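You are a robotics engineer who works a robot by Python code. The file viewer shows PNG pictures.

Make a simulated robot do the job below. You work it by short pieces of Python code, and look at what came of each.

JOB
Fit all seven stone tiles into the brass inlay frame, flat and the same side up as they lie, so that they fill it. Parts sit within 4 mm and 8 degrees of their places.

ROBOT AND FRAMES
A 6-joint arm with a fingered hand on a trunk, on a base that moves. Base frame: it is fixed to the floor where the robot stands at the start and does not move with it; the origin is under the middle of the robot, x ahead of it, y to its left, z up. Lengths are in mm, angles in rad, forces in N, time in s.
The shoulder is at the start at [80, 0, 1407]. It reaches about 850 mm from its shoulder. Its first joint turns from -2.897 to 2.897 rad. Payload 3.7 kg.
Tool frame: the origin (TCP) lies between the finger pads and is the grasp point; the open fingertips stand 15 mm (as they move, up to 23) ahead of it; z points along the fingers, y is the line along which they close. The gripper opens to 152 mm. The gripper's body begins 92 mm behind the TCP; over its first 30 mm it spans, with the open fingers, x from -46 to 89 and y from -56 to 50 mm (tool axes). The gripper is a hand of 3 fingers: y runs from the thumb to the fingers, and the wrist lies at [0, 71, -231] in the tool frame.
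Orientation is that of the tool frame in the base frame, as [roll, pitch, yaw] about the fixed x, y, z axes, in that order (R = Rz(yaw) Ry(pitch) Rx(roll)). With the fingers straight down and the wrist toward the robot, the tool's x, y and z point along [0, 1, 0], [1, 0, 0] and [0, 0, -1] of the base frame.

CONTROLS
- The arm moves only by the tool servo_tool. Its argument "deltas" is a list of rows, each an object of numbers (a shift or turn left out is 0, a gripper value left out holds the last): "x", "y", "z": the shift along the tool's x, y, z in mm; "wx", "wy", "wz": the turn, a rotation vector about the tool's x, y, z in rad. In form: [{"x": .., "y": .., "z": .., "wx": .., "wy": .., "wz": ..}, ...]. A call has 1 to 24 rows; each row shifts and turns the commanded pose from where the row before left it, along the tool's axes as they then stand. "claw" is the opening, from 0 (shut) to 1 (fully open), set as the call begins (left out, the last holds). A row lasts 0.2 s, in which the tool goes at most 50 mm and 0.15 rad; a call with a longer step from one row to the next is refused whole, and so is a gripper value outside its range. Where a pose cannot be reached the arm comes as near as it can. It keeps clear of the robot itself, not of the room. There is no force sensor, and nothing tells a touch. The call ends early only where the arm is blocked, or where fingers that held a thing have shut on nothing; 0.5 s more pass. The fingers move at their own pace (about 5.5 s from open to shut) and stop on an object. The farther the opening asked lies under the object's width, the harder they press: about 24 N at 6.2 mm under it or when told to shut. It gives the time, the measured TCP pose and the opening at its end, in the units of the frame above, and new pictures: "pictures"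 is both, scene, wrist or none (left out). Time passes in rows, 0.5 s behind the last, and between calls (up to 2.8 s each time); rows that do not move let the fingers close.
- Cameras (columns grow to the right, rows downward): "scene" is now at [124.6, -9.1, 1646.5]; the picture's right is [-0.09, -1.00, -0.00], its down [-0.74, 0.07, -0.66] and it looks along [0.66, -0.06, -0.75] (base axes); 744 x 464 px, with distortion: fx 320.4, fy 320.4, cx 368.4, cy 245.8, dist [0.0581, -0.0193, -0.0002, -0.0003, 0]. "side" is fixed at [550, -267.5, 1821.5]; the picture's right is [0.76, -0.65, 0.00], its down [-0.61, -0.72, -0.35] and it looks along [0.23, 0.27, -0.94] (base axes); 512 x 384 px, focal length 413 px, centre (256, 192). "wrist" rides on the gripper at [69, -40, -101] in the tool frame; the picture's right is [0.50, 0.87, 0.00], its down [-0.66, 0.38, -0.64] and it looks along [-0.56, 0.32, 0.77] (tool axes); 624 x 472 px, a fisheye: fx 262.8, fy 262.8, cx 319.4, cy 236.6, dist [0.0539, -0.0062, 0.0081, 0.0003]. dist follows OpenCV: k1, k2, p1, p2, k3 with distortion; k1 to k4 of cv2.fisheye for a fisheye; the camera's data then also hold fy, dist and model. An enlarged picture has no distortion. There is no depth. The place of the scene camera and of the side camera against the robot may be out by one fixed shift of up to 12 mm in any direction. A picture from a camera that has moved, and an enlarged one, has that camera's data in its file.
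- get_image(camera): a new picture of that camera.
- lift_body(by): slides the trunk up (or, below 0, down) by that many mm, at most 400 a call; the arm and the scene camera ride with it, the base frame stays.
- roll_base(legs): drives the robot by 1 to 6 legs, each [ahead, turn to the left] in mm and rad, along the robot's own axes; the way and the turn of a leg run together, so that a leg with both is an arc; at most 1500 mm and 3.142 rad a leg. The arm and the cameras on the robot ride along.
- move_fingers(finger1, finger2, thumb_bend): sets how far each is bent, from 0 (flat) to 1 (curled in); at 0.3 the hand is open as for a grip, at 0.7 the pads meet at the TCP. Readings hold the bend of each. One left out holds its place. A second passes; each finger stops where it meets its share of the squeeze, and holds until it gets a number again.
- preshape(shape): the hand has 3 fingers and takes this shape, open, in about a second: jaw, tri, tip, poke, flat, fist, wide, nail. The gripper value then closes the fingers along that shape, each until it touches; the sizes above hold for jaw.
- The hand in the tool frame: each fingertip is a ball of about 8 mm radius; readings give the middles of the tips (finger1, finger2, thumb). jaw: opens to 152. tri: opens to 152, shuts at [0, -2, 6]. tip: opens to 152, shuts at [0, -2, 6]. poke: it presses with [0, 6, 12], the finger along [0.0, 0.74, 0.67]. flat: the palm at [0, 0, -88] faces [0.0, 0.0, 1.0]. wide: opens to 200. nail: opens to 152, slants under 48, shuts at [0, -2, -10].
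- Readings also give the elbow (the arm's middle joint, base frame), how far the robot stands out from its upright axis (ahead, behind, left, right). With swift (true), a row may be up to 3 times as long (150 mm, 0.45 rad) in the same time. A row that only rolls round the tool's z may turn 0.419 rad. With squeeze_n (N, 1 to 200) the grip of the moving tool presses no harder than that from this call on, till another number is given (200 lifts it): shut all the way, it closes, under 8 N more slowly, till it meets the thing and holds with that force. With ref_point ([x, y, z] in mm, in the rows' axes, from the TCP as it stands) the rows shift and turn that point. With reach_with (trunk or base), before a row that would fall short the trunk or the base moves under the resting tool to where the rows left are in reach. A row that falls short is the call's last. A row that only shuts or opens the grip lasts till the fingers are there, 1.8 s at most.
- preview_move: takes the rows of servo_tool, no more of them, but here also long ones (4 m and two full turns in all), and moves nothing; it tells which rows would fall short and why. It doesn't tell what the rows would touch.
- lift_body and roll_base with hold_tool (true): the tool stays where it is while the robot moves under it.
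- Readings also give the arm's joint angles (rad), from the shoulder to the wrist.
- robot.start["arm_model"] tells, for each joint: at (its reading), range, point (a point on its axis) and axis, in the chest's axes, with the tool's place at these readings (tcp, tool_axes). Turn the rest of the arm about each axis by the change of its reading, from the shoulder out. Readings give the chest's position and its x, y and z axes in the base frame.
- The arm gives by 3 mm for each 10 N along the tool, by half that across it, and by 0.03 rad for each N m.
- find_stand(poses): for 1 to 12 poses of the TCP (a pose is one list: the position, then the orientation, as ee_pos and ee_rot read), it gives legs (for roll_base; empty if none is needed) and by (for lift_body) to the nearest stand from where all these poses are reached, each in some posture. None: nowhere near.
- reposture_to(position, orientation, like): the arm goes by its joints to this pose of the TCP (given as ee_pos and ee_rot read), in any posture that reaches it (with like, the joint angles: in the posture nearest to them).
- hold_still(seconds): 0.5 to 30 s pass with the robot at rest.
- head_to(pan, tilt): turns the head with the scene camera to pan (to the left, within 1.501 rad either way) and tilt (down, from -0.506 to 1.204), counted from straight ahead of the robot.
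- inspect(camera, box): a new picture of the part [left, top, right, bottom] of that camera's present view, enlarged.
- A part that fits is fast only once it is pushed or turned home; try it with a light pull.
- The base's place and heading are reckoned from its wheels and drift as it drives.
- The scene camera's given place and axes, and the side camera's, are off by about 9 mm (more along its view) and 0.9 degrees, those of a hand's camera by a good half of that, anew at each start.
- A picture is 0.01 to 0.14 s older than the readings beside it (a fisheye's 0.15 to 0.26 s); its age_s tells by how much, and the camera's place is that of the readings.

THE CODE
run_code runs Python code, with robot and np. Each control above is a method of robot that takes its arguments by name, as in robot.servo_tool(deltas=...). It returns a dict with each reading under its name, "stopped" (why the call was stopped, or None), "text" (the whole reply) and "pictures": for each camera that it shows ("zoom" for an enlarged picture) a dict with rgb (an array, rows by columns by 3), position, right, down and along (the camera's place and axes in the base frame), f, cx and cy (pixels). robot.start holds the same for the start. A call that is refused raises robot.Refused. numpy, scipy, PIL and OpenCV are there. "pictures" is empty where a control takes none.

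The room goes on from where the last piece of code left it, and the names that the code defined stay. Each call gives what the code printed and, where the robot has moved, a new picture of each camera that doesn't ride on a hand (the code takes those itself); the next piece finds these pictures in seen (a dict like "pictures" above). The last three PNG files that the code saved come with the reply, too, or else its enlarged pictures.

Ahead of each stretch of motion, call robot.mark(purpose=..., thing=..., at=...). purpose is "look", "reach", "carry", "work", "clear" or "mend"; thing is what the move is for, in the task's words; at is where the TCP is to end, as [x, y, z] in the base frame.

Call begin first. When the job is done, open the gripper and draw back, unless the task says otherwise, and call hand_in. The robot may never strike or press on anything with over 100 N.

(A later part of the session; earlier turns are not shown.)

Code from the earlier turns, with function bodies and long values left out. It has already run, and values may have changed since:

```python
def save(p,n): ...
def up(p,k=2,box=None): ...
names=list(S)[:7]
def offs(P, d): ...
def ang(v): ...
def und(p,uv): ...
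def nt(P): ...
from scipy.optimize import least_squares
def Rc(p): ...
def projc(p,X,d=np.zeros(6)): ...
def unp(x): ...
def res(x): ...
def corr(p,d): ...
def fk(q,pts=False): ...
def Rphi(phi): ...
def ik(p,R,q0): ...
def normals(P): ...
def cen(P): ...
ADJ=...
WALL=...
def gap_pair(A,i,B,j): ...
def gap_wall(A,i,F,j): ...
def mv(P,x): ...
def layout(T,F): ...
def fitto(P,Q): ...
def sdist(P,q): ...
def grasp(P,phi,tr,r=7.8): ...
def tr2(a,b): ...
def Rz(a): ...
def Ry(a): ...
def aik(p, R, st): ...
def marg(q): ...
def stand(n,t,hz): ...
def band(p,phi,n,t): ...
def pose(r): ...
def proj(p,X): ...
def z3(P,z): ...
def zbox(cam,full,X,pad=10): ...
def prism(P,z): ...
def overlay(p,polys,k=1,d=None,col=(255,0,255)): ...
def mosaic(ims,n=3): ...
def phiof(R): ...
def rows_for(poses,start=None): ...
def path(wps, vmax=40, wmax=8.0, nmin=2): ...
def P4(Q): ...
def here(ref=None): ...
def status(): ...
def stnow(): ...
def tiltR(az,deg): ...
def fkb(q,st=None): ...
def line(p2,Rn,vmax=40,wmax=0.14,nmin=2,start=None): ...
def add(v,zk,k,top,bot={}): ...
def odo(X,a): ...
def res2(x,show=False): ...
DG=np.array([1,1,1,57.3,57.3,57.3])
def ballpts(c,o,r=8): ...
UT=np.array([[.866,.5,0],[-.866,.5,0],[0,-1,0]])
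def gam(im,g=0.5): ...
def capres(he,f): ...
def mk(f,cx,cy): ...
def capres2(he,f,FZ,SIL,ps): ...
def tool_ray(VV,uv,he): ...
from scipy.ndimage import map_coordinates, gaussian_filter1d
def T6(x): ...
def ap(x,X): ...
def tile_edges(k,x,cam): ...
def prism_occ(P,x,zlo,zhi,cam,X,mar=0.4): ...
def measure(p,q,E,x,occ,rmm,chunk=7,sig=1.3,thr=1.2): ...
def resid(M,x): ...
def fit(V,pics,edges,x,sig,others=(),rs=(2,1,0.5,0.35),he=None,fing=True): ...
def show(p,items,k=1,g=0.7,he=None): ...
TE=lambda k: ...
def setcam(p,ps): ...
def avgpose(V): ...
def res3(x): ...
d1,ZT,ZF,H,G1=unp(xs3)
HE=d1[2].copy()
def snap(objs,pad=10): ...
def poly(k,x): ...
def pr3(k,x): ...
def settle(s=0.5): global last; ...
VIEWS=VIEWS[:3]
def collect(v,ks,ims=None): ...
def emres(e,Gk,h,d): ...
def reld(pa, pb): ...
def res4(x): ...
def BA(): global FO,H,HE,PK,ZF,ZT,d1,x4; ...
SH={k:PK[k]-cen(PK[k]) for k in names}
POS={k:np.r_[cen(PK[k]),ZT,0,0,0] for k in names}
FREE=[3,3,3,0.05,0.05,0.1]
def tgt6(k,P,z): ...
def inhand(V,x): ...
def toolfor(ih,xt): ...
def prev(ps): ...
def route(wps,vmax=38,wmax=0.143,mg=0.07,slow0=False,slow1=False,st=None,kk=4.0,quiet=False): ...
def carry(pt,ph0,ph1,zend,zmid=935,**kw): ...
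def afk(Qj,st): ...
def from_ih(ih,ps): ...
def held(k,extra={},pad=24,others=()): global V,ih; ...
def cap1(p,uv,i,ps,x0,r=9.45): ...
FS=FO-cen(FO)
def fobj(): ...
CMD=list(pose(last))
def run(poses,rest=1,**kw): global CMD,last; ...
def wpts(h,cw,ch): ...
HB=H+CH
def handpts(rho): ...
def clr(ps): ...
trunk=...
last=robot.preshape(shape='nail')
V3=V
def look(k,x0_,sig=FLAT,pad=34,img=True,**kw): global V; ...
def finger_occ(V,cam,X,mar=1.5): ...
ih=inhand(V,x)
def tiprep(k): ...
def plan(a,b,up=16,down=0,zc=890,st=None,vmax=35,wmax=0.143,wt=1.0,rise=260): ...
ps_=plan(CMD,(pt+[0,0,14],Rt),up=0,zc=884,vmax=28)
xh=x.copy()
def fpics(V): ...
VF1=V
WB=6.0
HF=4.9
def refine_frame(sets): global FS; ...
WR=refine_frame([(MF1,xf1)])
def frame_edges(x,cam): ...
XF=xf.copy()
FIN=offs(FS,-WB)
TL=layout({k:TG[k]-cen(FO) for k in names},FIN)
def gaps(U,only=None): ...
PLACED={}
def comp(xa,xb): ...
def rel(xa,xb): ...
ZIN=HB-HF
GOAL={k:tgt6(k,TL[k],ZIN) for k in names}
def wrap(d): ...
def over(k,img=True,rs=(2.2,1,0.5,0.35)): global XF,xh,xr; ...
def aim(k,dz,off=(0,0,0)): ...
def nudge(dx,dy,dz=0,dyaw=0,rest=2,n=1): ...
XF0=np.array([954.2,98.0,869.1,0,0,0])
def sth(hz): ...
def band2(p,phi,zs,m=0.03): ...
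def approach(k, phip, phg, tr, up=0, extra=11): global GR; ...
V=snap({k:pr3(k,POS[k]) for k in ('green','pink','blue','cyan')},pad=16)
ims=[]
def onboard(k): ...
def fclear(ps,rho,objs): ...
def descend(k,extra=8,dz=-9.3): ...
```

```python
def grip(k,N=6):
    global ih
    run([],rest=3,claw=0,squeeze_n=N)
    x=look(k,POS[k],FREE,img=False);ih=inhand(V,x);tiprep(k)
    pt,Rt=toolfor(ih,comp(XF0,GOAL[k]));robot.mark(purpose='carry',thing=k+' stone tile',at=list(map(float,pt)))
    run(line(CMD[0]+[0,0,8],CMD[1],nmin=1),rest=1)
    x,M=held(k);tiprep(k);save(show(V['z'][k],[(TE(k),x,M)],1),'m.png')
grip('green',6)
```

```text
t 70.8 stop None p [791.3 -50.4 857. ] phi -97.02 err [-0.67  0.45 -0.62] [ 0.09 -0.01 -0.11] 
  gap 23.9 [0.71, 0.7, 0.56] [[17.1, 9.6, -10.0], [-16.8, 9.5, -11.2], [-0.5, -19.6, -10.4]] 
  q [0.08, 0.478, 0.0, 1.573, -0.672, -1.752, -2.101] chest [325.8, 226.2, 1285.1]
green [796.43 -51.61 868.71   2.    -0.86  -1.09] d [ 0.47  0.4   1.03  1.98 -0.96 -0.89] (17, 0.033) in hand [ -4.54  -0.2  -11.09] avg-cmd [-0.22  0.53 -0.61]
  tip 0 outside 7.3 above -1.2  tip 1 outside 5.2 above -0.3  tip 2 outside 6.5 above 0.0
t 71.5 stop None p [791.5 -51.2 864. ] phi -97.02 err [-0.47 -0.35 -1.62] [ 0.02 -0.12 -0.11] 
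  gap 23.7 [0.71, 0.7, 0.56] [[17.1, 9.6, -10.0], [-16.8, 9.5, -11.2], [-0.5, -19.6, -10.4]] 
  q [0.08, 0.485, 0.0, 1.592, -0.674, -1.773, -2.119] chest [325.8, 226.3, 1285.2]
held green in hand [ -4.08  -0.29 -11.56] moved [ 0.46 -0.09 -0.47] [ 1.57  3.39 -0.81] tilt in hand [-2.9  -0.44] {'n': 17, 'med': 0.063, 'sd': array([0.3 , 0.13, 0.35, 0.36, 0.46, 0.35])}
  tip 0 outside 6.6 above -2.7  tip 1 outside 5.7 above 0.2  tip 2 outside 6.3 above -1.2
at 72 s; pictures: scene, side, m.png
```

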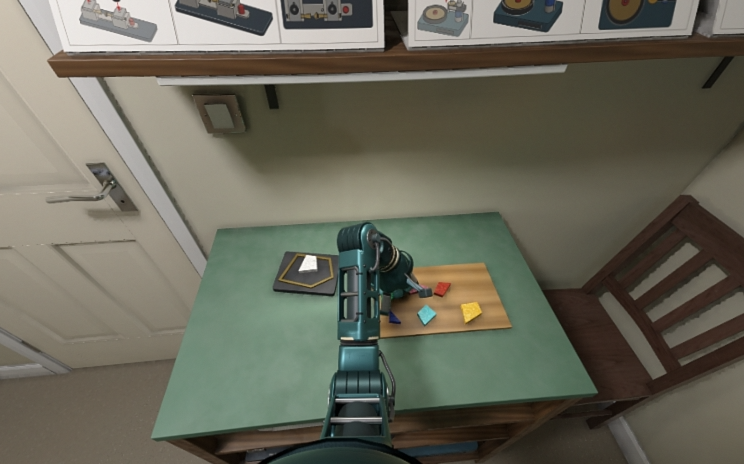

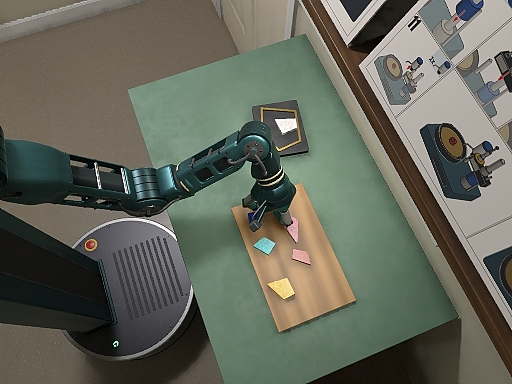

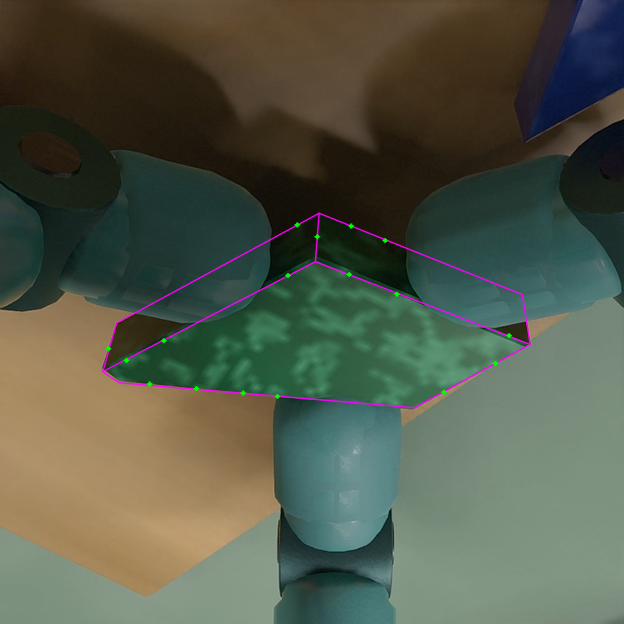

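```python
BV=0.45
def tile_edges(k,x,cam):
    P=SH[k];n,u,L=normals(P);R,t=T6(x);c=R.T@(cam-t);vis=[n[i]@(c[:2]-P[i])>0.1*np.linalg.norm(c) for i in range(len(P))];E=[]
    for i in range(len(P)):
        j=(i+1)%len(P);E.append((np.r_[P[i],0],np.r_[P[j],0],('t',i,vis[i],np.r_[-n[i]*BV,BV])))
        if vis[i]: E.append((np.r_[P[i],-H],np.r_[P[j],-H],('b',i,True)))
        if vis[i] or vis[i-1]: E.append((np.r_[P[i],0],np.r_[P[i],-H],('v',i,True)))
    return E
def measure(p,q,E,x,occ,rmm,chunk=5,sig=1.1,thr=0.9):
    if 'lin' not in p: p['lin']=np.sqrt(p['rgb'].astype(np.float32)+6)*16
    im=p['lin'];out=[];Hh,Ww=im.shape[:2]
    for A,B,tag in E:
        L=np.linalg.norm(B-A)
        if L<2.5: continue
        m=max(1,int(round((L-1.2)/(chunk if tag[0] in 'tbv' else 8))));bs=np.linspace(0.6/L,1-0.6/L,m+1)
        SS=np.linspace(bs[:-1],bs[1:],20,axis=1);XM=A+SS[...,None]*(B-A);XX=ap(x,XM.reshape(-1,3))
        if ((XX-q['position'])@q['along']).min()<10: continue
        UV=proj(q,XX);OK=(UV[:,0]>8)&(UV[:,1]>8)&(UV[:,0]<Ww-8)&(UV[:,1]<Hh-8)
        if OK.sum()<9: continue
        OK&=~occ(XX)
        for ss,Xm,X,uv,ok in zip(SS,XM,XX.reshape(m,20,3),UV.reshape(m,20,2),OK.reshape(m,20)):
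            if ok.sum()<9: continue
            tv=uv[-1]-uv[0]
            if np.linalg.norm(tv)<5: continue
            tv/=np.linalg.norm(tv);nv=np.array([-tv[1],tv[0]]);c=X[ok].mean(0);e=np.cross(X[-1]-X[0],c-q['position']);e/=np.linalg.norm(e)
            u0=proj(q,c)[0];sc_=abs((proj(q,c+e*0.1)[0]-u0)@nv)*10;rp=max(2.5,rmm*sc_);sep=0
            if tag[0]=='t': sep=(proj(q,c+T6(x)[0]@tag[3])[0]-u0)@nv
            if abs(sep)>2.5: rp=max(rp,abs(sep)+1.5)
            ex=np.ceil(rp+4+abs(sep));t=np.arange(-ex,ex+.1,0.5);G_=uv[ok][:,None]+t[None,:,None]*nv-0.5
            pr=np.stack([map_coordinates(im[:,:,ch],[G_[...,1],G_[...,0]],order=1,mode='nearest').mean(0) for ch in range(3)],1)
            g=np.linalg.norm(gaussian_filter1d(pr,sig*2,axis=0,order=1),axis=1)*2;pen=0.7
            if abs(sep)>2.5: g=(np.sqrt(g)+np.sqrt(np.interp(t+sep,t,g)))**2;pen=0.15
            pk=[i for i in range(1,len(t)-1) if g[i]>=g[i-1] and g[i]>g[i+1] and abs(t[i])<=rp and g[i]>thr]
            if not pk: continue
            i=max(pk,key=lambda i:g[i]*np.exp(-pen*(t[i]/rp)**2));dt=0.25*(g[i-1]-g[i+1])/(g[i-1]-2*g[i]+g[i+1])
            out.append(dict(X=Xm[ok].mean(0),s=ss[ok].mean(),uv=u0+nv*(t[i]+dt),n=nv,sc=sc_,w=min(1,g[i]/4),tag=tag,q=q,p=p))
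    return out
def refine_tile(k,Vs,x0_,apply=True):
    sets=[]
    for VV in Vs:
        x,M,s=fit(VV,[VV['z'][k]],TE(k),x0_,[3,3,1.0,0.002,0.002,0.03]);sets.append(([m for m in M if abs(m['r'])<0.4],x));print('  ',x*DG,s['n'],s['med'])
    P_=SH[k].copy();n=len(P_)
    def f(v):
        P=P_+v[:2*n].reshape(n,2);r=[v[:2*n]/0.15]
        for j,(M,x) in enumerate(sets):
            dx=v[2*n+6*j:2*n+6*j+6];r.append((dx+np.r_[0,0,x[2]-866.8,x[3:5],0])/[2,2,0.6,0.0015,0.0015,0.02]);R,t=T6(x+dx);e=[]
            for m in M:
                ty,i=m['tag'][:2];X=np.r_[P[i],-H*m['s']] if ty=='v' else np.r_[P[i]+(P[(i+1)%n]-P[i])*m['s'],-H*(ty=='b')]
                z=(proj(m['q'],R@X+t)[0]-m['uv'])@m['n']/m['sc']/0.05*np.sqrt(m['w']);e.append(z/(1+z*z/2)**0.35)
            r.append(e)
        return np.concatenate(r)
    o=least_squares(f,np.zeros(2*n+6*len(sets)));print(k,o.x[:2*n],round(np.std(o.fun),2))
    if apply: SH[k]=P_+o.x[:2*n].reshape(n,2)
Vh=[VV for VV in VIEWS if 'pink' in VV['z'] and 'green' in VV['z']][-1]
refine_tile('green',[Vh,VIEWS[-3]],POS['green']);refine_tile('pink',[Vh],POS['pink']);refine_tile('blue',[Vh,VIEWS[3]],POS['blue'])
def relayout():
    global TL,GOAL,FIN
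    FIN=offs(FS,-WB);TL=layout({k:fitto(SH[k],TL[k]) for k in names},FIN);GOAL={k:tgt6(k,TL[k],ZIN) for k in names}
WB=5.9;relayout()
for VV in VIEWS[-2:]:
    x,M,s=fit(VV,[VV['z']['green']],TE('green'),from_ih(ih,VV['ps']),FREE);i_=inhand(VV,x);print(i_[1],np.degrees(i_[0][:2,2]),s)
ih=i_;save(show(V['z']['green'],[(TE('green'),x,M)],1,0.5),'m.png')
```

```text
[795.87 -51.92 866.92   0.05   0.15   0.35] 24 0.072
   [795.89 -52.03 867.75   0.06   0.16  -0.16] 34 0.038
green [-0.07  0.18 -0.02  0.    0.02  0.03 -0.1  -0.08  0.17 -0.12] 0.75
   [ 793.93 -120.66  867.32   -0.01    0.01   -0.48] 39 0.056
pink [-0.06  0.14 -0.02  0.02  0.15 -0.07 -0.26 -0.1   0.2   0.01] 0.58
   [740.59 -36.85 866.3   -0.04  -0.02  -0.33] 31 0.013
   [741.63 -37.54 867.1    0.04   0.01  -0.14] 31 0.027
blue [-0.1  -0.08  0.04 -0.02  0.06  0.1 ] 0.56
gaps [0.5  0.56] rms 0.06711355363154108
[ -4.43  -0.11 -11.06] [ 0.75 -1.83] {'n': 26, 'med': 0.017, 'sd': array([0.2 , 0.08, 0.23, 0.23, 0.36, 0.21])}
[ -4.48  -0.11 -10.66] [ 0.23 -2.3 ] {'n': 26, 'med': 0.011, 'sd': array([0.21, 0.08, 0.24, 0.23, 0.36, 0.22])}
at 72 s; pictures: m.png
```

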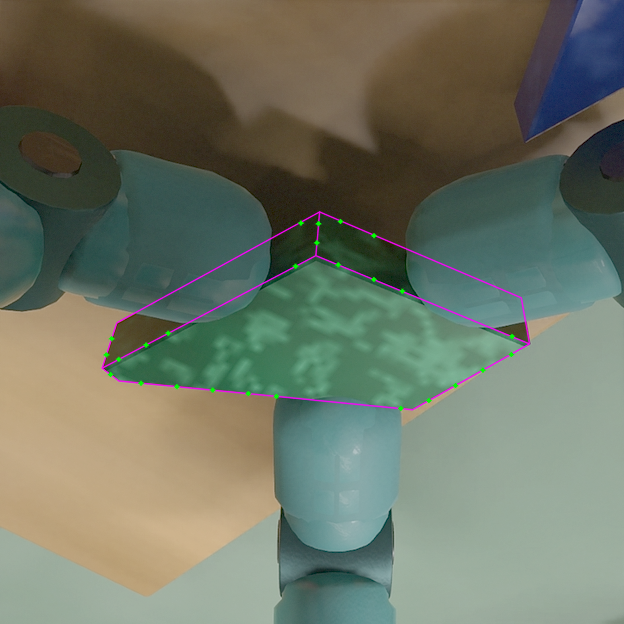

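```python
def carry(k,first=10,dz=17,lim=1.5):
    global ps_,XF
    pt,Rt=toolfor(ih,comp(XF0,GOAL[k]));ps_=plan(CMD,(pt+[0,0,dz],Rt),up=8,zc=886)
    if not prev(ps_): return
    robot.mark(purpose='carry',thing=k+' stone tile',at=list(map(float,pt)))
    first=max(first,len(ps_)-22);z0=ih[1].copy()
    run(ps_[:first],rest=0);ps_=ps_[first:]
    if last['stopped']: return
    x,M=held(k)
    if len(M)<12 or np.linalg.norm(ih[1]-z0)>lim: save(show(V['z'][k],[(TE(k),x,M)],1),'m.png');print('CHECK');return
    run(ps_,rest=2)
    if last['stopped']: return
    XF=XF0.copy();over(k)
carry('green')
```

```text
rows 27 max tilt 27 min margin 0.08 max n 929 wrist z 1147 end q [-0.1   0.92  0.    0.79  0.73 -1.6   1.75] 
 low [867 876 887 894 895 894 892 891 889 887 886 886 885 885 886 887 888 890 891 892 893 893 893 892 887 881 877]
every row is in reach
t 73.9 stop None p [959.7 -29.1 906.4] phi -159.41 err [0.14 0.1  0.42] [-0.22  0.   -0.21] 
  gap 23.7 [0.71, 0.7, 0.56] [[17.1, 9.6, -10.0], [-16.8, 9.5, -11.2], [-0.5, -19.6, -10.4]] 
  q [0.024, 0.962, 0.0, 0.838, -0.318, -1.941, -0.744] chest [326.2, 226.4, 1285.2]
held green in hand [ -4.61  -0.06 -10.53] moved [-0.14  0.05  0.13] [-0.12 -0.33  0.16] tilt in hand [ 0.57 -2.41] {'n': 25, 'med': 0.019, 'sd': array([0.23, 0.16, 0.15, 0.33, 0.33, 0.27])}
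t 78.2 stop None p [969.7 137.1 880.3] phi 69.28 err [-0.25  0.35 -0.95] [-0.03 -0.17 -0.06] 
  gap 23.5 [0.71, 0.7, 0.56] [[17.1, 9.6, -10.0], [-16.8, 9.5, -11.2], [-0.5, -19.6, -10.4]] 
  q [-0.098, 0.908, 0.0, 0.82, 0.733, -1.604, 1.754] chest [325.9, 226.3, 1285.2]
held green in hand [ -4.43  -0.08 -10.8 ] moved [ 0.19 -0.02 -0.27] [ 0.15  0.15 -0.24] tilt in hand [ 0.41 -2.26] {'n': 26, 'med': 0.022, 'sd': array([0.2 , 0.04, 0.23, 0.22, 0.38, 0.21])}
frame [953.38  96.95 867.42   0.15   0.01  -0.2 ] {'n': 87, 'med': 0.037, 'sd': array([0.09, 0.1 , 0.2 , 0.06, 0.13, 0.05])}
OFF GOAL [ 0.66  1.11 18.69 -0.1  -0.06  0.23]
  white-green [1.94 2.1 ]  green-wall0 [-0.55 -0.76]  green-wall4 [0.29 0.32]
at 78 s; pictures: scene, side, m.png
```

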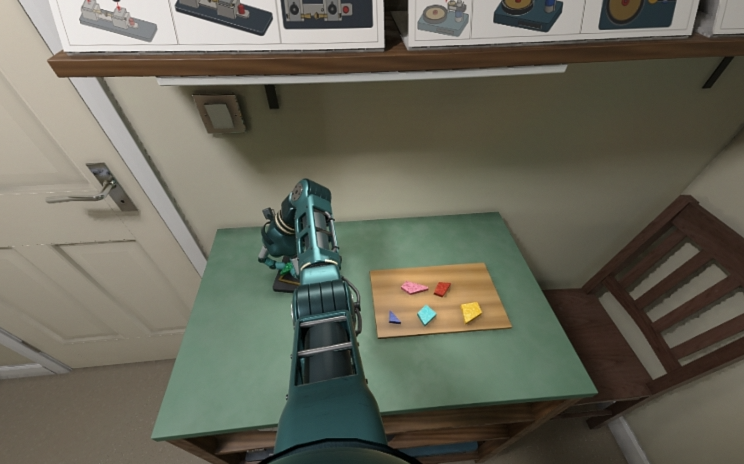

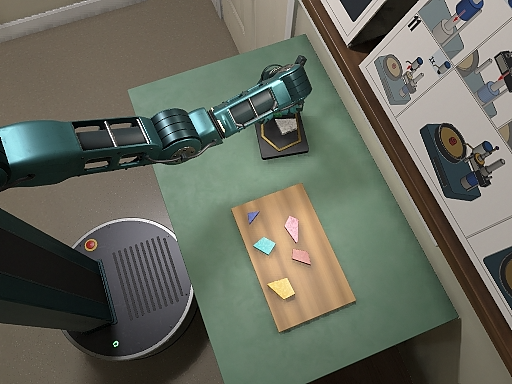

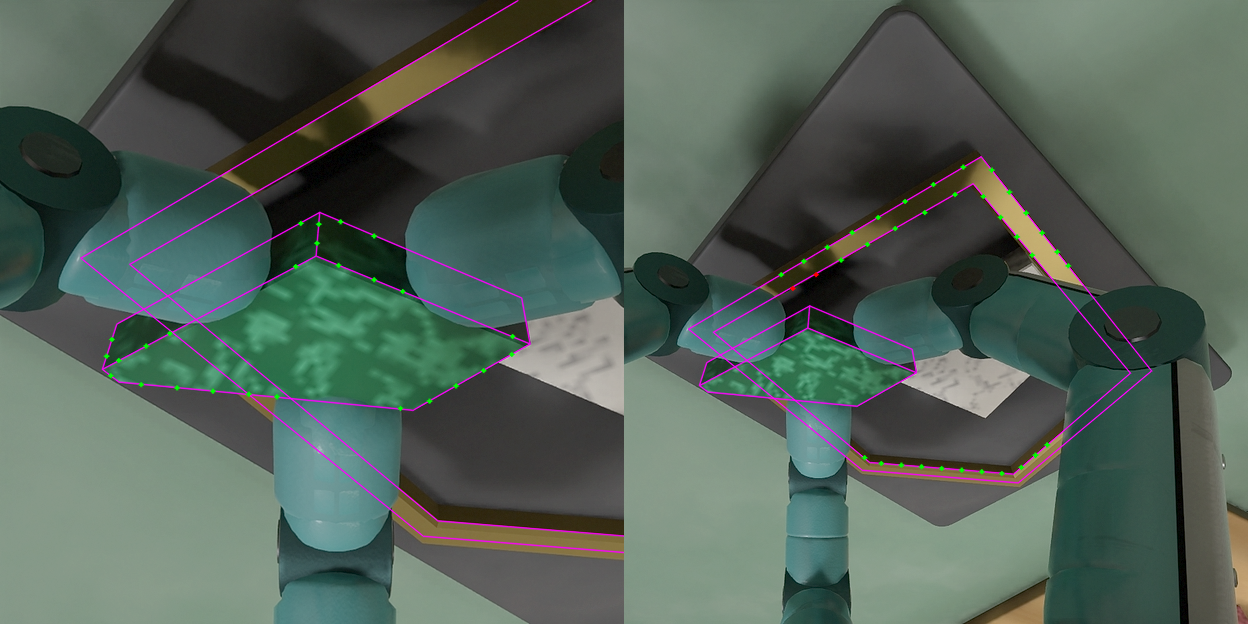

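```python
def frame_edges(x,cam):
    I_=offs(FS,-WR);E=[];n,u,L=normals(FS);R,t=T6(x);c=R.T@(cam-t)
    for i in range(5):
        j=(i+1)%5;d=n[i]@(c[:2]-FS[i])/c[2]
        E+=[(np.r_[FS[i],0],np.r_[FS[j],0],('o',i)),(np.r_[I_[i],0],np.r_[I_[j],0],('t',i,'i',np.r_[-n[i]*0.92,-1.0]*(d<0.8)))]
    return E
def fitF(V,oth,x0_=None):
    best=None;x0_=np.r_[XF[:3],0,0,XF[5]] if x0_ is None else x0_
    for rs in ((2.2,1.2,0.6,0.35),(1.0,0.6,0.35)):
        xf,MF,s=fit(V,fpics(V),frame_edges,x0_,[3,3,2,0.002,0.002,0.01],others=oth,rs=rs);sc_=sum(abs(m['r'])<0.08 for m in MF)
        if best is None or sc_>best[0]: best=(sc_,xf,MF,s)
    return best[1:]+(best[0],)
def over(k,img=True,nb=()):
    global XF,xh,xr
    xh,M=held(k,{**fobj(),**{m:pr3(m,comp(XF,PLACED[m])) for m in nb}},others=[(SH[m],comp(XF,v),-HB,0.4) for m,v in PLACED.items() if m!=k])
    oth={k:(SH[k],xh,-HB,0.4),**{m:(SH[m],comp(XF,v),-HB,0.4) for m,v in PLACED.items() if m!=k}}
    xf,MF,s,good=fitF(V,list(oth.values()));print('frame',xf*DG,good,s);XF=xf;items=[(frame_edges,xf,MF),(TE(k),xh,M)]
    for m in nb:
        x,Mm,s=fit(V,[V['z'][m]],TE(m),comp(XF,PLACED[m]),[1,1,0.03,0.0005,0.0005,0.02],others=[v for n_,v in oth.items() if n_!=m]+rims(),rs=(1,0.5,0.35))
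        print('  ',m,'moved',wrap(rel(XF,x)-PLACED[m])*DG,s)
    xr=rel(XF,xh);print('OFF GOAL',wrap(xr-GOAL[k])*DG)
    gaps({m:poly(m,v)[:,:2] for m,v in {**PLACED,k:xr}.items()},k)
    if img: save(mosaic([show(V['z'][n],items,g=0.6) for n in (k,'F')]),'m.png')
    else: save(V['z'][k]['rgb'][::3,::3],'m.png')
def rims(): return [(np.array([FS[i],FS[(i+1)%5],FIN[(i+1)%5],FIN[i]]),XF,-HF,0) for i in range(5)]
def inframe(): 
    o_={m:(poly(m,comp(XF,v)),XF[2]+ZIN+0.4) for m,v in PLACED.items()}
    for i,r_ in enumerate(rims()): o_['rim%d'%i]=(ap(XF,z3(r_[0],0)),XF[2])
    return o_
XF=XF0.copy();over('green',nb=['white'])
for dz in (7,5.5,4,3): print(dz,[fclear(aim('green',dz),r_,inframe()) for r_ in (19.7,23)])
```

```text
held green in hand [ -4.38  -0.08 -10.89] moved [ 0.05 -0.   -0.09] [0.02 0.01 0.  ] tilt in hand [ 0.4  -2.24] {'n': 26, 'med': 0.019, 'sd': array([0.2 , 0.04, 0.23, 0.22, 0.38, 0.2 ])}
frame [954.01  97.54 869.61  -0.09   0.07  -0.06] 131 {'n': 143, 'med': 0.027, 'sd': array([0.07, 0.07, 0.13, 0.04, 0.09, 0.03])}
   white moved [ 0.18  0.18 -0.   -0.   -0.   -0.01] {'n': 10, 'med': 0.013, 'sd': array([0.06, 0.07, 0.03, 0.03, 0.03, 0.17])}
OFF GOAL [ 0.16  0.37 16.77  0.15 -0.14  0.09]
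  white-green [1.04 1.15]  green-wall0 [0.25 0.14]  green-wall4 [0.41 0.44]
7 [{'white': 5.3, 'rim0': 1.6, 'rim4': 7.8}, {'white': 5.1, 'rim0': 2.6, 'rim4': 6.6}]
5.5 [{'white': 5.0, 'rim0': 0.1, 'rim4': 6.6}, {'white': 4.4, 'rim0': 1.2, 'rim4': 5.4}]
4 [{'white': 4.2, 'rim0': -1.4, 'rim4': 5.3}, {'white': 3.6, 'rim0': -0.1, 'rim4': 4.1}]
3 [{'white': 3.8, 'rim0': -2.3, 'rim4': 4.4}, {'white': 3.2, 'rim0': -0.9, 'rim1': 7.6, 'rim4': 3.2}]
at 78 s; pictures: m.png
```

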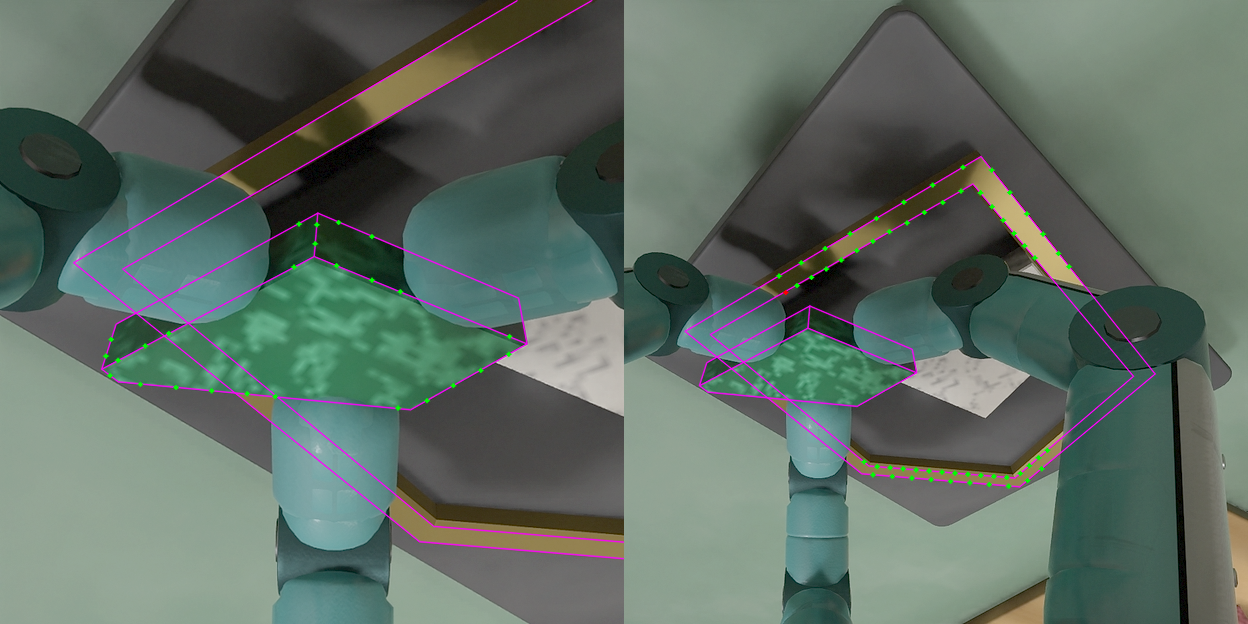

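```python
run(line(*aim('green',4.8,(-0.05,0.45,0)),vmax=4.5),rest=3)
over('green',nb=['white'])
```

```text
t 79.9 stop None p [970.4 136.5 869.2] phi 69.28 err [ 0.7  -0.27 -0.07] [ 0.12 -0.31  0.02] 
  gap 23.5 [0.71, 0.7, 0.56] [[17.1, 9.6, -10.0], [-17.2, 9.7, -9.8], [-0.5, -19.6, -10.4]] 
  q [-0.096, 0.908, 0.0, 0.775, 0.733, -1.571, 1.723] chest [326.0, 226.3, 1285.2]
held green in hand [ -4.48  -0.01 -10.71] moved [-0.1   0.06  0.18] [ 0.07 -0.04  0.04] tilt in hand [ 0.45 -2.18] {'n': 26, 'med': 0.017, 'sd': array([0.2 , 0.04, 0.23, 0.22, 0.37, 0.2 ])}
frame [953.57  98.26 869.42  -0.12   0.07  -0.13] 129 {'n': 137, 'med': 0.017, 'sd': array([0.04, 0.04, 0.06, 0.04, 0.06, 0.03])}
   white moved [ 0.27  0.23  0.    0.   -0.    0.01] {'n': 11, 'med': 0.004, 'sd': array([0.06, 0.09, 0.03, 0.03, 0.03, 0.22])}
OFF GOAL [ 0.19 -0.31  4.82  0.22 -0.12  0.15]
  white-green [0.54 0.67]  green-wall0 [0.73 0.57]  green-wall4 [0.86 0.89]
at 80 s; pictures: scene, side, m.png
```

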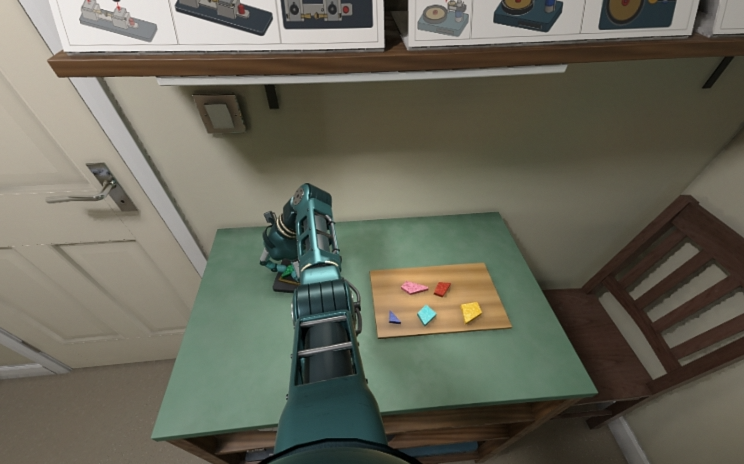

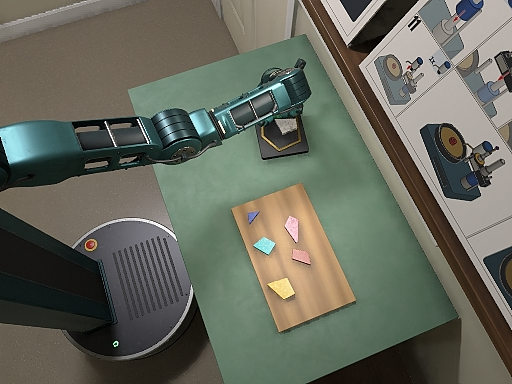

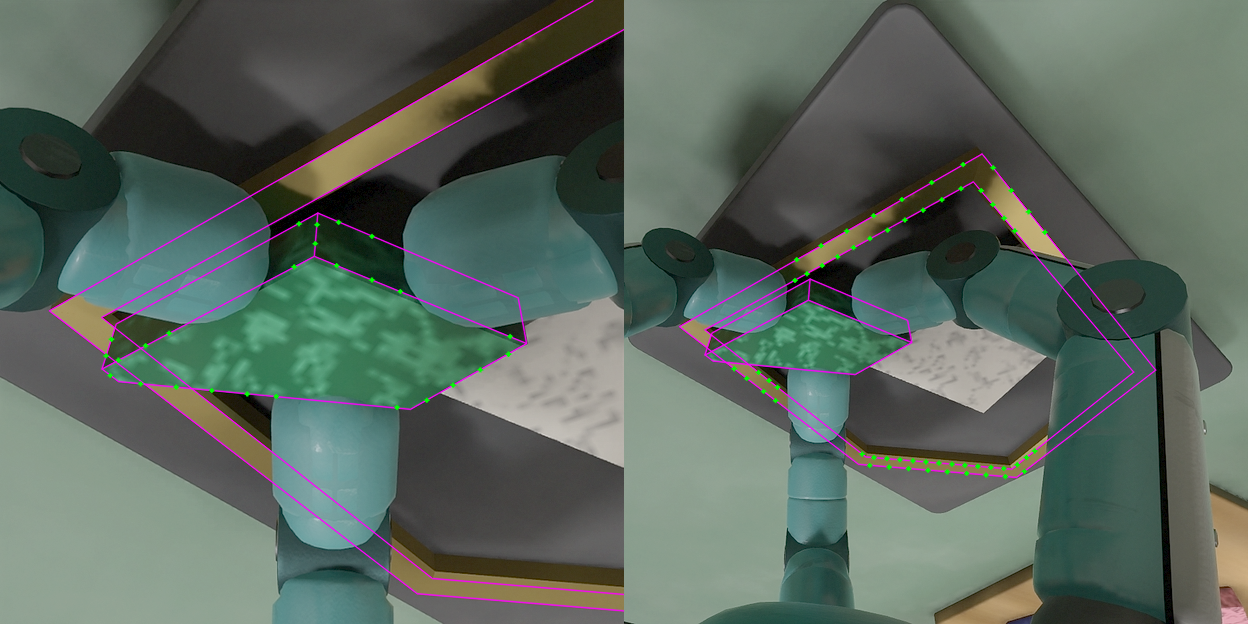

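```python
def mingap(k):
    U={m:poly(m,v)[:,:2] for m,v in {**PLACED,k:xr}.items()}
    return min([gap_pair(U[a],i,U[b],j).min() for a,i,b,j in ADJ if a in U and b in U and k in (a,b)]+[gap_wall(U[a],i,FIN,j).min() for a,i,j in WALL if a==k])
def release(k,by=8,nb=()):
    robot.mark(purpose='clear',thing=k+' stone tile',at=list(map(float,CMD[0]+[0,0,14])))
    run([],rest=3,claw=(last['finger_gap']+by)/152)
    global ih
    ih=inhand(V,comp(XF,np.r_[xr[:2],ZIN,0,0,xr[5]]));over(k,nb=nb)
nudge(-0.15,0.5,-0.2,0)
over('green',img=False)
if mingap('green')>-0.35: release('green',nb=['white'])
```

```text
t 81.0 stop None p [970.3 136.4 869.1] phi 69.28 err [ 0.75 -0.87  0.03] [ 0.12 -0.31  0.02] 
  gap 23.3 [0.71, 0.7, 0.56] [[17.1, 9.6, -10.0], [-17.3, 10.0, -10.5], [-0.5, -19.6, -10.4]] 
  q [-0.096, 0.908, 0.0, 0.773, 0.733, -1.571, 1.723] chest [325.9, 226.3, 1285.2]
held green in hand [ -4.47  -0.02 -10.71] moved [ 0.01 -0.   -0.  ] [-0.02 -0.04 -0.  ] tilt in hand [ 0.48 -2.2 ] {'n': 26, 'med': 0.017, 'sd': array([0.2 , 0.04, 0.23, 0.22, 0.37, 0.2 ])}
frame [953.52  98.74 869.32  -0.1    0.08  -0.14] 124 {'n': 137, 'med': 0.016, 'sd': array([0.04, 0.04, 0.06, 0.04, 0.06, 0.03])}
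OFF GOAL [ 0.1  -0.28  4.71  0.2  -0.08  0.16]
  white-green [0.5  0.64]  green-wall0 [0.78 0.62]  green-wall4 [0.76 0.79]
t 82.3 stop None p [970.3 136.4 869.3] phi 69.28 err [ 0.75 -0.87  0.23] [ 0.12 -0.31  0.02] 
  gap 29.7 [0.68, 0.68, 0.53] [[20.3, 12.0, -10.6], [-19.2, 11.9, -9.9], [0.1, -24.0, -9.5]] 
  q [-0.096, 0.908, 0.0, 0.775, 0.733, -1.571, 1.723] chest [325.9, 226.3, 1285.2]
held green in hand [-3.38 -0.31 -6.63] moved [ 1.13 -0.49 -0.63] [-0.32  0.78  0.66] tilt in hand [-0.27 -2.74] {'n': 28, 'med': 0.024, 'sd': array([0.27, 0.05, 0.31, 0.24, 0.39, 0.25])}
frame [953.5   98.78 869.15  -0.11   0.1   -0.13] 142 {'n': 154, 'med': 0.011, 'sd': array([0.04, 0.04, 0.05, 0.03, 0.05, 0.03])}
   white moved [ 0.26  0.21  0.    0.   -0.    0.03] {'n': 13, 'med': 0.004, 'sd': array([0.06, 0.08, 0.03, 0.03, 0.03, 0.18])}
OFF GOAL [ 1.34 -0.29  0.84 -0.56 -0.61 -0.54]
  white-green [1.24 1.15]  green-wall0 [-0.44 -0.16]  green-wall4 [1.88 1.95]
at 82 s; pictures: scene, side, m.png
```

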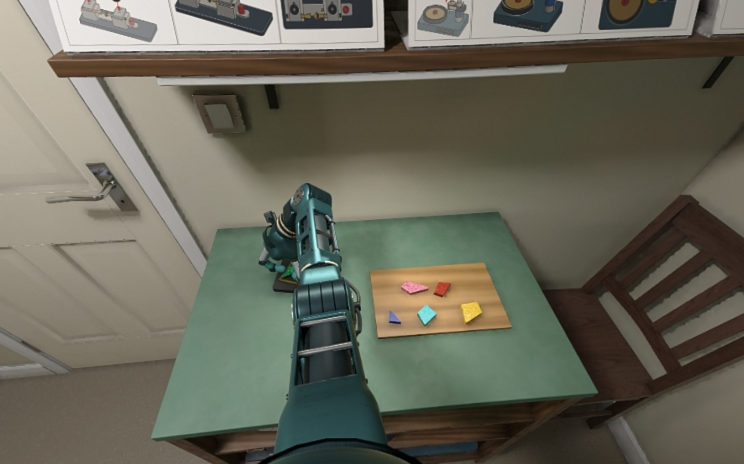

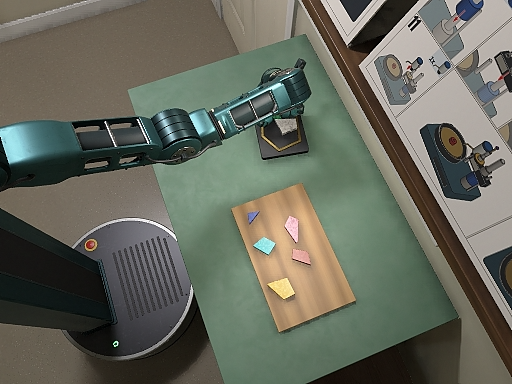

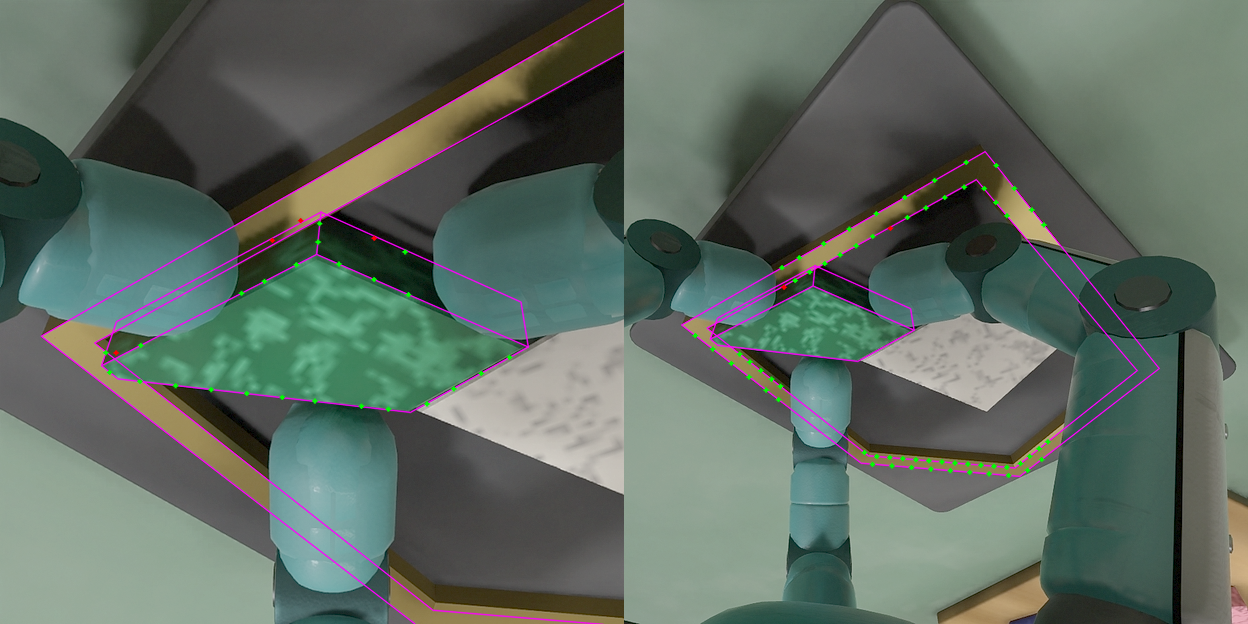

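```python
def seated(k,VV=None,x0_=None,free=False):
    VV=VV or V;x0_=xr if x0_ is None else x0_;oth=[(SH[m],comp(XF,v),-HB,0.4) for m,v in PLACED.items() if m!=k]+rims()
    x,M,s=fit(VV,[VV['z'][k]],TE(k),comp(XF,np.r_[x0_[:2],ZIN,0,0,x0_[5]]),[2,2,0.03,0.0005,0.0005,0.05],others=oth,rs=(1.5,0.8,0.4,0.35))
    x2,M2,s2=fit(VV,[VV['z'][k]],TE(k),x,FREE,others=oth,rs=(0.5,0.35))
    r_=rel(XF,x);print(k,'flat fit',wrap(r_-GOAL[k])*DG,s['n'],s['med'],'| free',wrap(rel(XF,x2)-GOAL[k])*DG,s2['med'],s2['sd'])
    PLACED[k]=np.r_[r_[:2],ZIN,0,0,r_[5]];gaps({m:poly(m,v)[:,:2] for m,v in {**GOAL,**PLACED}.items()},k);return x,M
x,M=seated('green');save(show(V['z']['green'],[(TE('green'),x,M)],1,0.5),'m.png')
```

```text
green flat fit [ 0.61 -0.29  0.   -0.    0.   -1.16] 24 0.051 | free [ 0.85 -0.28  0.33 -0.59  0.17 -0.89] 0.034 [0.21 0.05 0.25 0.25 0.39 0.25]
  white-green [0.74 0.45]  red-green [ 0.29 -0.34]  green-blue [0.71 1.66]  green-wall0 [-0.21  0.45]  green-wall4 [1.47 1.57]
at 82 s; pictures: m.png
```

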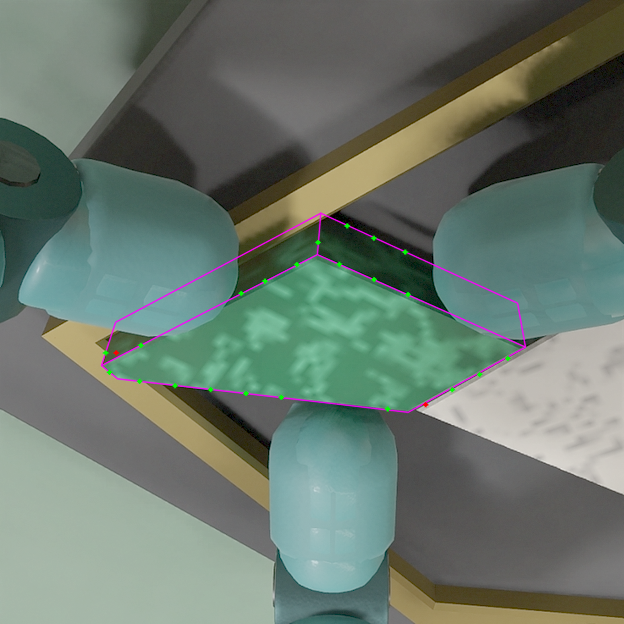

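```python
xh=x.copy();ih=inhand(V,x);tiprep('green')
loc=ih[0].T@(UT[0]*23.3+[0,0,-8]-ih[1]);dist=sdist(SH['green'],loc[:2]);mvd=(dist-6.8)/np.cos(np.radians(28))+1.8;print(dist,mvd)
u=np.array([np.cos(np.radians(136)),np.sin(np.radians(136)),0])
robot.mark(purpose='work',thing='green stone tile',at=list(map(float,CMD[0]+u*mvd)))
run(line(CMD[0]+u*mvd+[0,0,0.2],CMD[1],vmax=1.6),rest=2)
def check(k,img=True):
    global V,XF,xh,ih
    V=snap({k:pr3(k,comp(XF,PLACED[k])),**fobj()},pad=24)
    XF,MF,s,good=fitF(V,[(SH[m],comp(XF,v),-HB,0.4) for m,v in PLACED.items()]);print('frame',XF*DG,good,s['n'])
    xh,M=seated(k,x0_=PLACED[k]);ih=inhand(V,xh);tiprep(k)
    save(show(V['z'][k],[(TE(k),xh,M)],1,0.5),'m.png')
check('green')
```

```text
tip 0 outside 10.2 above 4.5  tip 1 outside 8.7 above 3.5  tip 2 outside 10.3 above 4.7
10.085847115319014 5.521452033953289
t 83.8 stop None p [965.6 141.7 869.4] phi 69.28 err [0.02 0.59 0.13] [ 0.12 -0.31  0.02] 
  gap 29.8 [0.67, 0.68, 0.53] [[20.8, 12.1, -10.0], [-19.2, 11.9, -9.9], [0.1, -24.0, -9.5]] 
  q [-0.103, 0.885, 0.0, 0.824, 0.731, -1.587, 1.744] chest [325.9, 226.2, 1285.2]
frame [952.83  98.22 869.48  -0.09   0.09  -0.16] 136 152
green flat fit [-0.47  0.48 -0.   -0.   -0.   -1.26] 24 0.027 | free [-0.32  0.48  0.18 -0.24 -0.14 -1.06] 0.023 [0.29 0.06 0.35 0.27 0.42 0.3 ]
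  white-green [0.63 0.33]  red-green [1.59 0.9 ]  green-blue [-0.35  0.67]  green-wall0 [-0.01  0.71]  green-wall4 [0.17 0.27]
  tip 0 outside 7.4 above 3.7  tip 1 outside 10.8 above 3.3  tip 2 outside 11.1 above 4.6
at 84 s; pictures: scene, side, m.png
```

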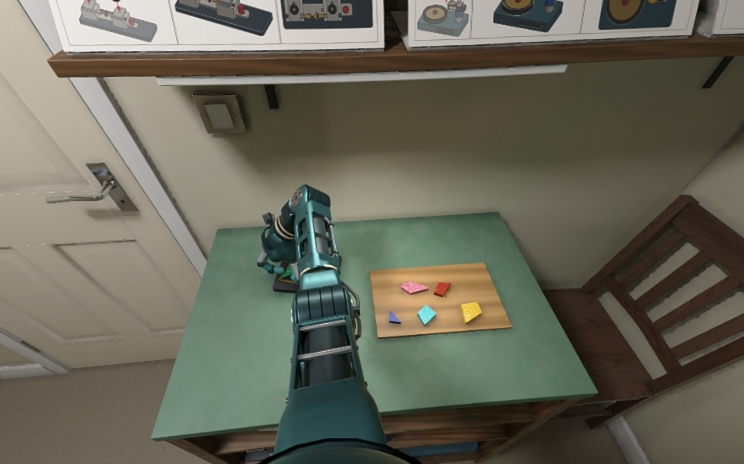

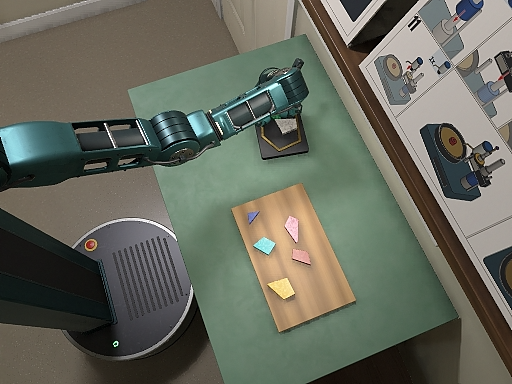

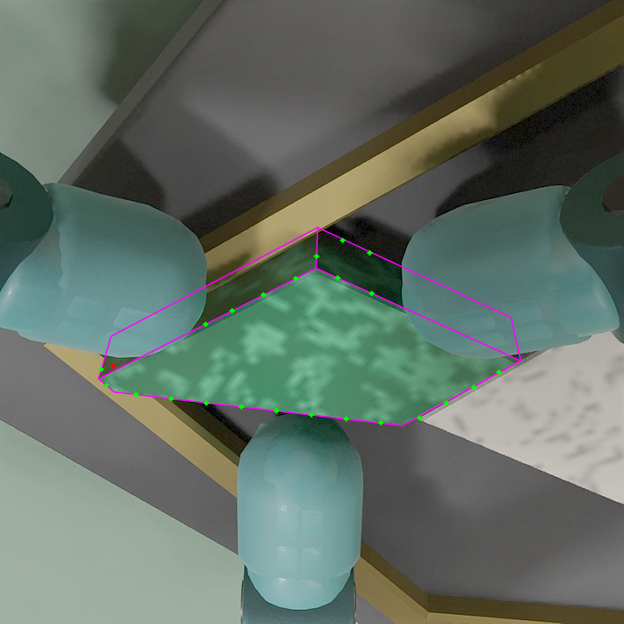

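```python
k='pink'
for phg in (186,189,192):
    dth=np.degrees(GOAL[k][5]-POS[k][5]);g=grasp(poly(k,POS[k])[:,:2],phg-dth,(1,3,4),6.5);print(phg,g['dev'],g['mar'],fclear((np.r_[g['c'],857.7],Rphi(phg-dth)),g['rho']+4,onboard(k)))
    for hz in (1335,1345,1355,1365):
        print('  ',hz,[None if q is None else q[[3,5]] for q in [aik([*g['c'],z],Rphi(phg+120-dth),sth(hz)) for z in (857,866,880)]])
```

```text
186 [ -0.79 -24.22  36.48] [13.87 15.28  4.21] {'cyan': 3.6}
   1335 [array([ 0.72, -1.89]), array([ 0.77, -1.92]), array([ 0.84, -1.97])]
   1345 [array([ 0.66, -1.85]), array([ 0.72, -1.89]), array([ 0.79, -1.94])]
   1355 [array([ 0.58, -1.8 ]), array([ 0.65, -1.84]), array([ 0.74, -1.9 ])]
   1365 [array([ 0.48, -1.74]), array([ 0.58, -1.79]), array([ 0.68, -1.86])]
189 [ -3.79 -27.22  33.48] [13.9  17.44  6.38] {'cyan': 4.6}
   1335 [array([ 0.68, -1.9 ]), array([ 0.73, -1.94]), array([ 0.8 , -1.99])]
   1345 [array([ 0.61, -1.86]), array([ 0.67, -1.9 ]), array([ 0.76, -1.95])]
   1355 [array([ 0.52, -1.8 ]), array([ 0.6 , -1.85]), array([ 0.7 , -1.91])]
   1365 [array([ 0.38, -1.72]), array([ 0.51, -1.79]), array([ 0.63, -1.87])]
192 [ -6.79 -30.22  30.48] [13.92 19.59  8.54] {'cyan': 6.3}
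   1335 [array([ 0.63, -1.91]), array([ 0.69, -1.95]), array([ 0.77, -2.  ])]
   1345 [array([ 0.56, -1.86]), array([ 0.63, -1.9 ]), array([ 0.72, -1.96])]
   1355 [array([ 0.45, -1.79]), array([ 0.55, -1.85]), array([ 0.66, -1.92])]
   1365 [None, array([ 0.43, -1.78]), array([ 0.58, -1.87])]
at 84 s; pictures: none, as the robot has not moved
```

```python
robot.mark(purpose='clear',thing='green stone tile',at=list(map(float,CMD[0]+[0,0,57])))
trunk(57)
approach('pink',310,190,(1,3,4),extra=10)
```

```text
t 85.0 stop None p [964.7 140.7 925.9] phi 69.39 err [-0.88 -0.41 -0.37] [ 0.1  -0.36  0.14] 
  gap 29.8 [0.67, 0.68, 0.53] [[20.8, 12.1, -10.0], [-19.2, 11.9, -9.9], [0.1, -24.0, -9.5]] 
  q [-0.103, 0.881, 0.0, 0.829, 0.731, -1.588, 1.745] chest [327.1, 225.9, 1340.7]
rows 9 max tilt 2 min margin 0.03 max n 863 wrist z 1154 end q [ 0.44  0.83  0.    0.77  0.61 -1.97  1.1 ] 
 low [922 920 919 918 917 914 905 887 878]
every row is in reach
t 87.3 stop None p [ 794.6 -114.6  876.5] phi 79.86 err [-0.08 -0.42 -3.5 ] [ 0.09 -0.36  0.18] 
  gap 39.6 [0.64, 0.64, 0.5] [[25.2, 13.9, -9.3], [-24.8, 14.8, -9.5], [0.4, -29.2, -10.0]] 
  q [0.447, 0.834, 0.0, 0.757, 0.611, -1.967, 1.087] chest [327.1, 226.0, 1340.7]
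pink [ 795.07 -122.48  867.87    0.04    0.      0.66] d [ 1.04 -1.8   0.69  0.04 -0.    1.18] (41, 0.033) in hand [ 1.78  8.14 12.12] avg-cmd [ 0.03 -0.18 -2.21]
at 87 s; pictures: scene, side, m.png
```

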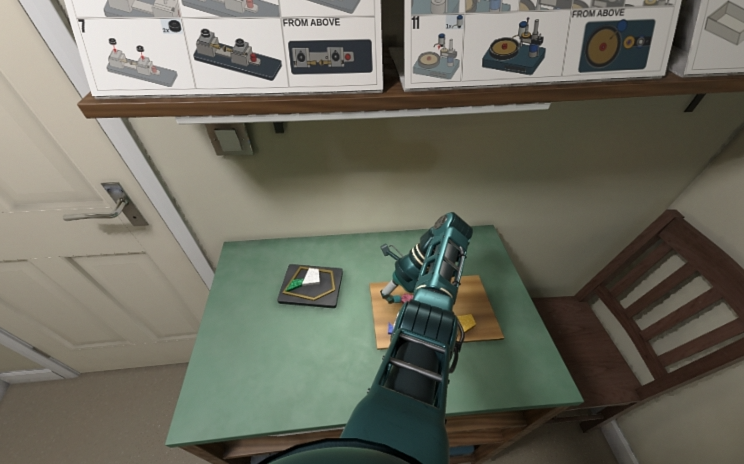

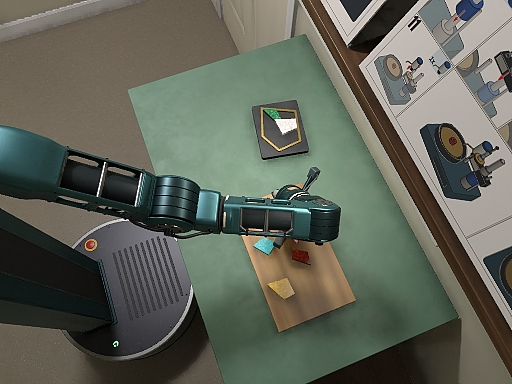

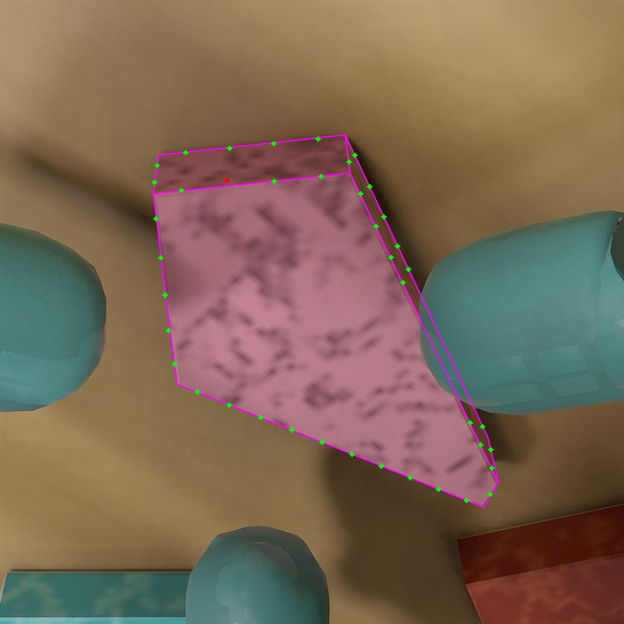

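```python
settle();POS['pink']=look('pink',POS['pink'],pad=26);Vp=V
descend('pink',extra=None,dz=-8.8)
```

```text
t 87.8 stop None p [ 794.9 -114.5  876.7] phi 79.86 err [ 0.22 -0.32 -3.3 ] [ 0.11 -0.25  0.18] 
  gap 39.6 [0.64, 0.64, 0.5] [[25.2, 13.9, -9.3], [-24.8, 14.8, -9.5], [0.4, -29.2, -10.0]] 
  q [0.445, 0.834, 0.0, 0.757, 0.611, -1.965, 1.089] chest [327.0, 225.9, 1340.6]
pink [ 794.95 -122.72  868.66    0.04   -0.04    0.16] d [-0.12 -0.24  0.8   0.   -0.04 -0.5 ] (42, 0.03) in hand [ 1.74  8.39 11.32] avg-cmd [ 0.3  -0.1  -1.94]
t 89.0 stop None p [ 795.7 -115.8  858.8] phi 80.26 err [ 0.17  0.41 -1.06] [ 0.22 -0.27 -0.1 ] 
  gap 39.6 [0.64, 0.64, 0.5] [[25.2, 13.9, -9.3], [-24.8, 14.8, -9.5], [0.4, -29.2, -10.0]] 
  q [0.447, 0.871, 0.0, 0.604, 0.583, -1.874, 1.012] chest [327.0, 225.9, 1340.6]
pink [ 795.06 -123.07  868.      0.11   -0.07    0.12] d [ 0.11 -0.35 -0.66  0.07 -0.04 -0.04] (52, 0.032) in hand [ 0.73  6.81 -8.17] avg-cmd [-0.11  0.25 -1.03]
centre off [ 0.1  -0.36]
at 89 s; pictures: scene, side, m.png
```

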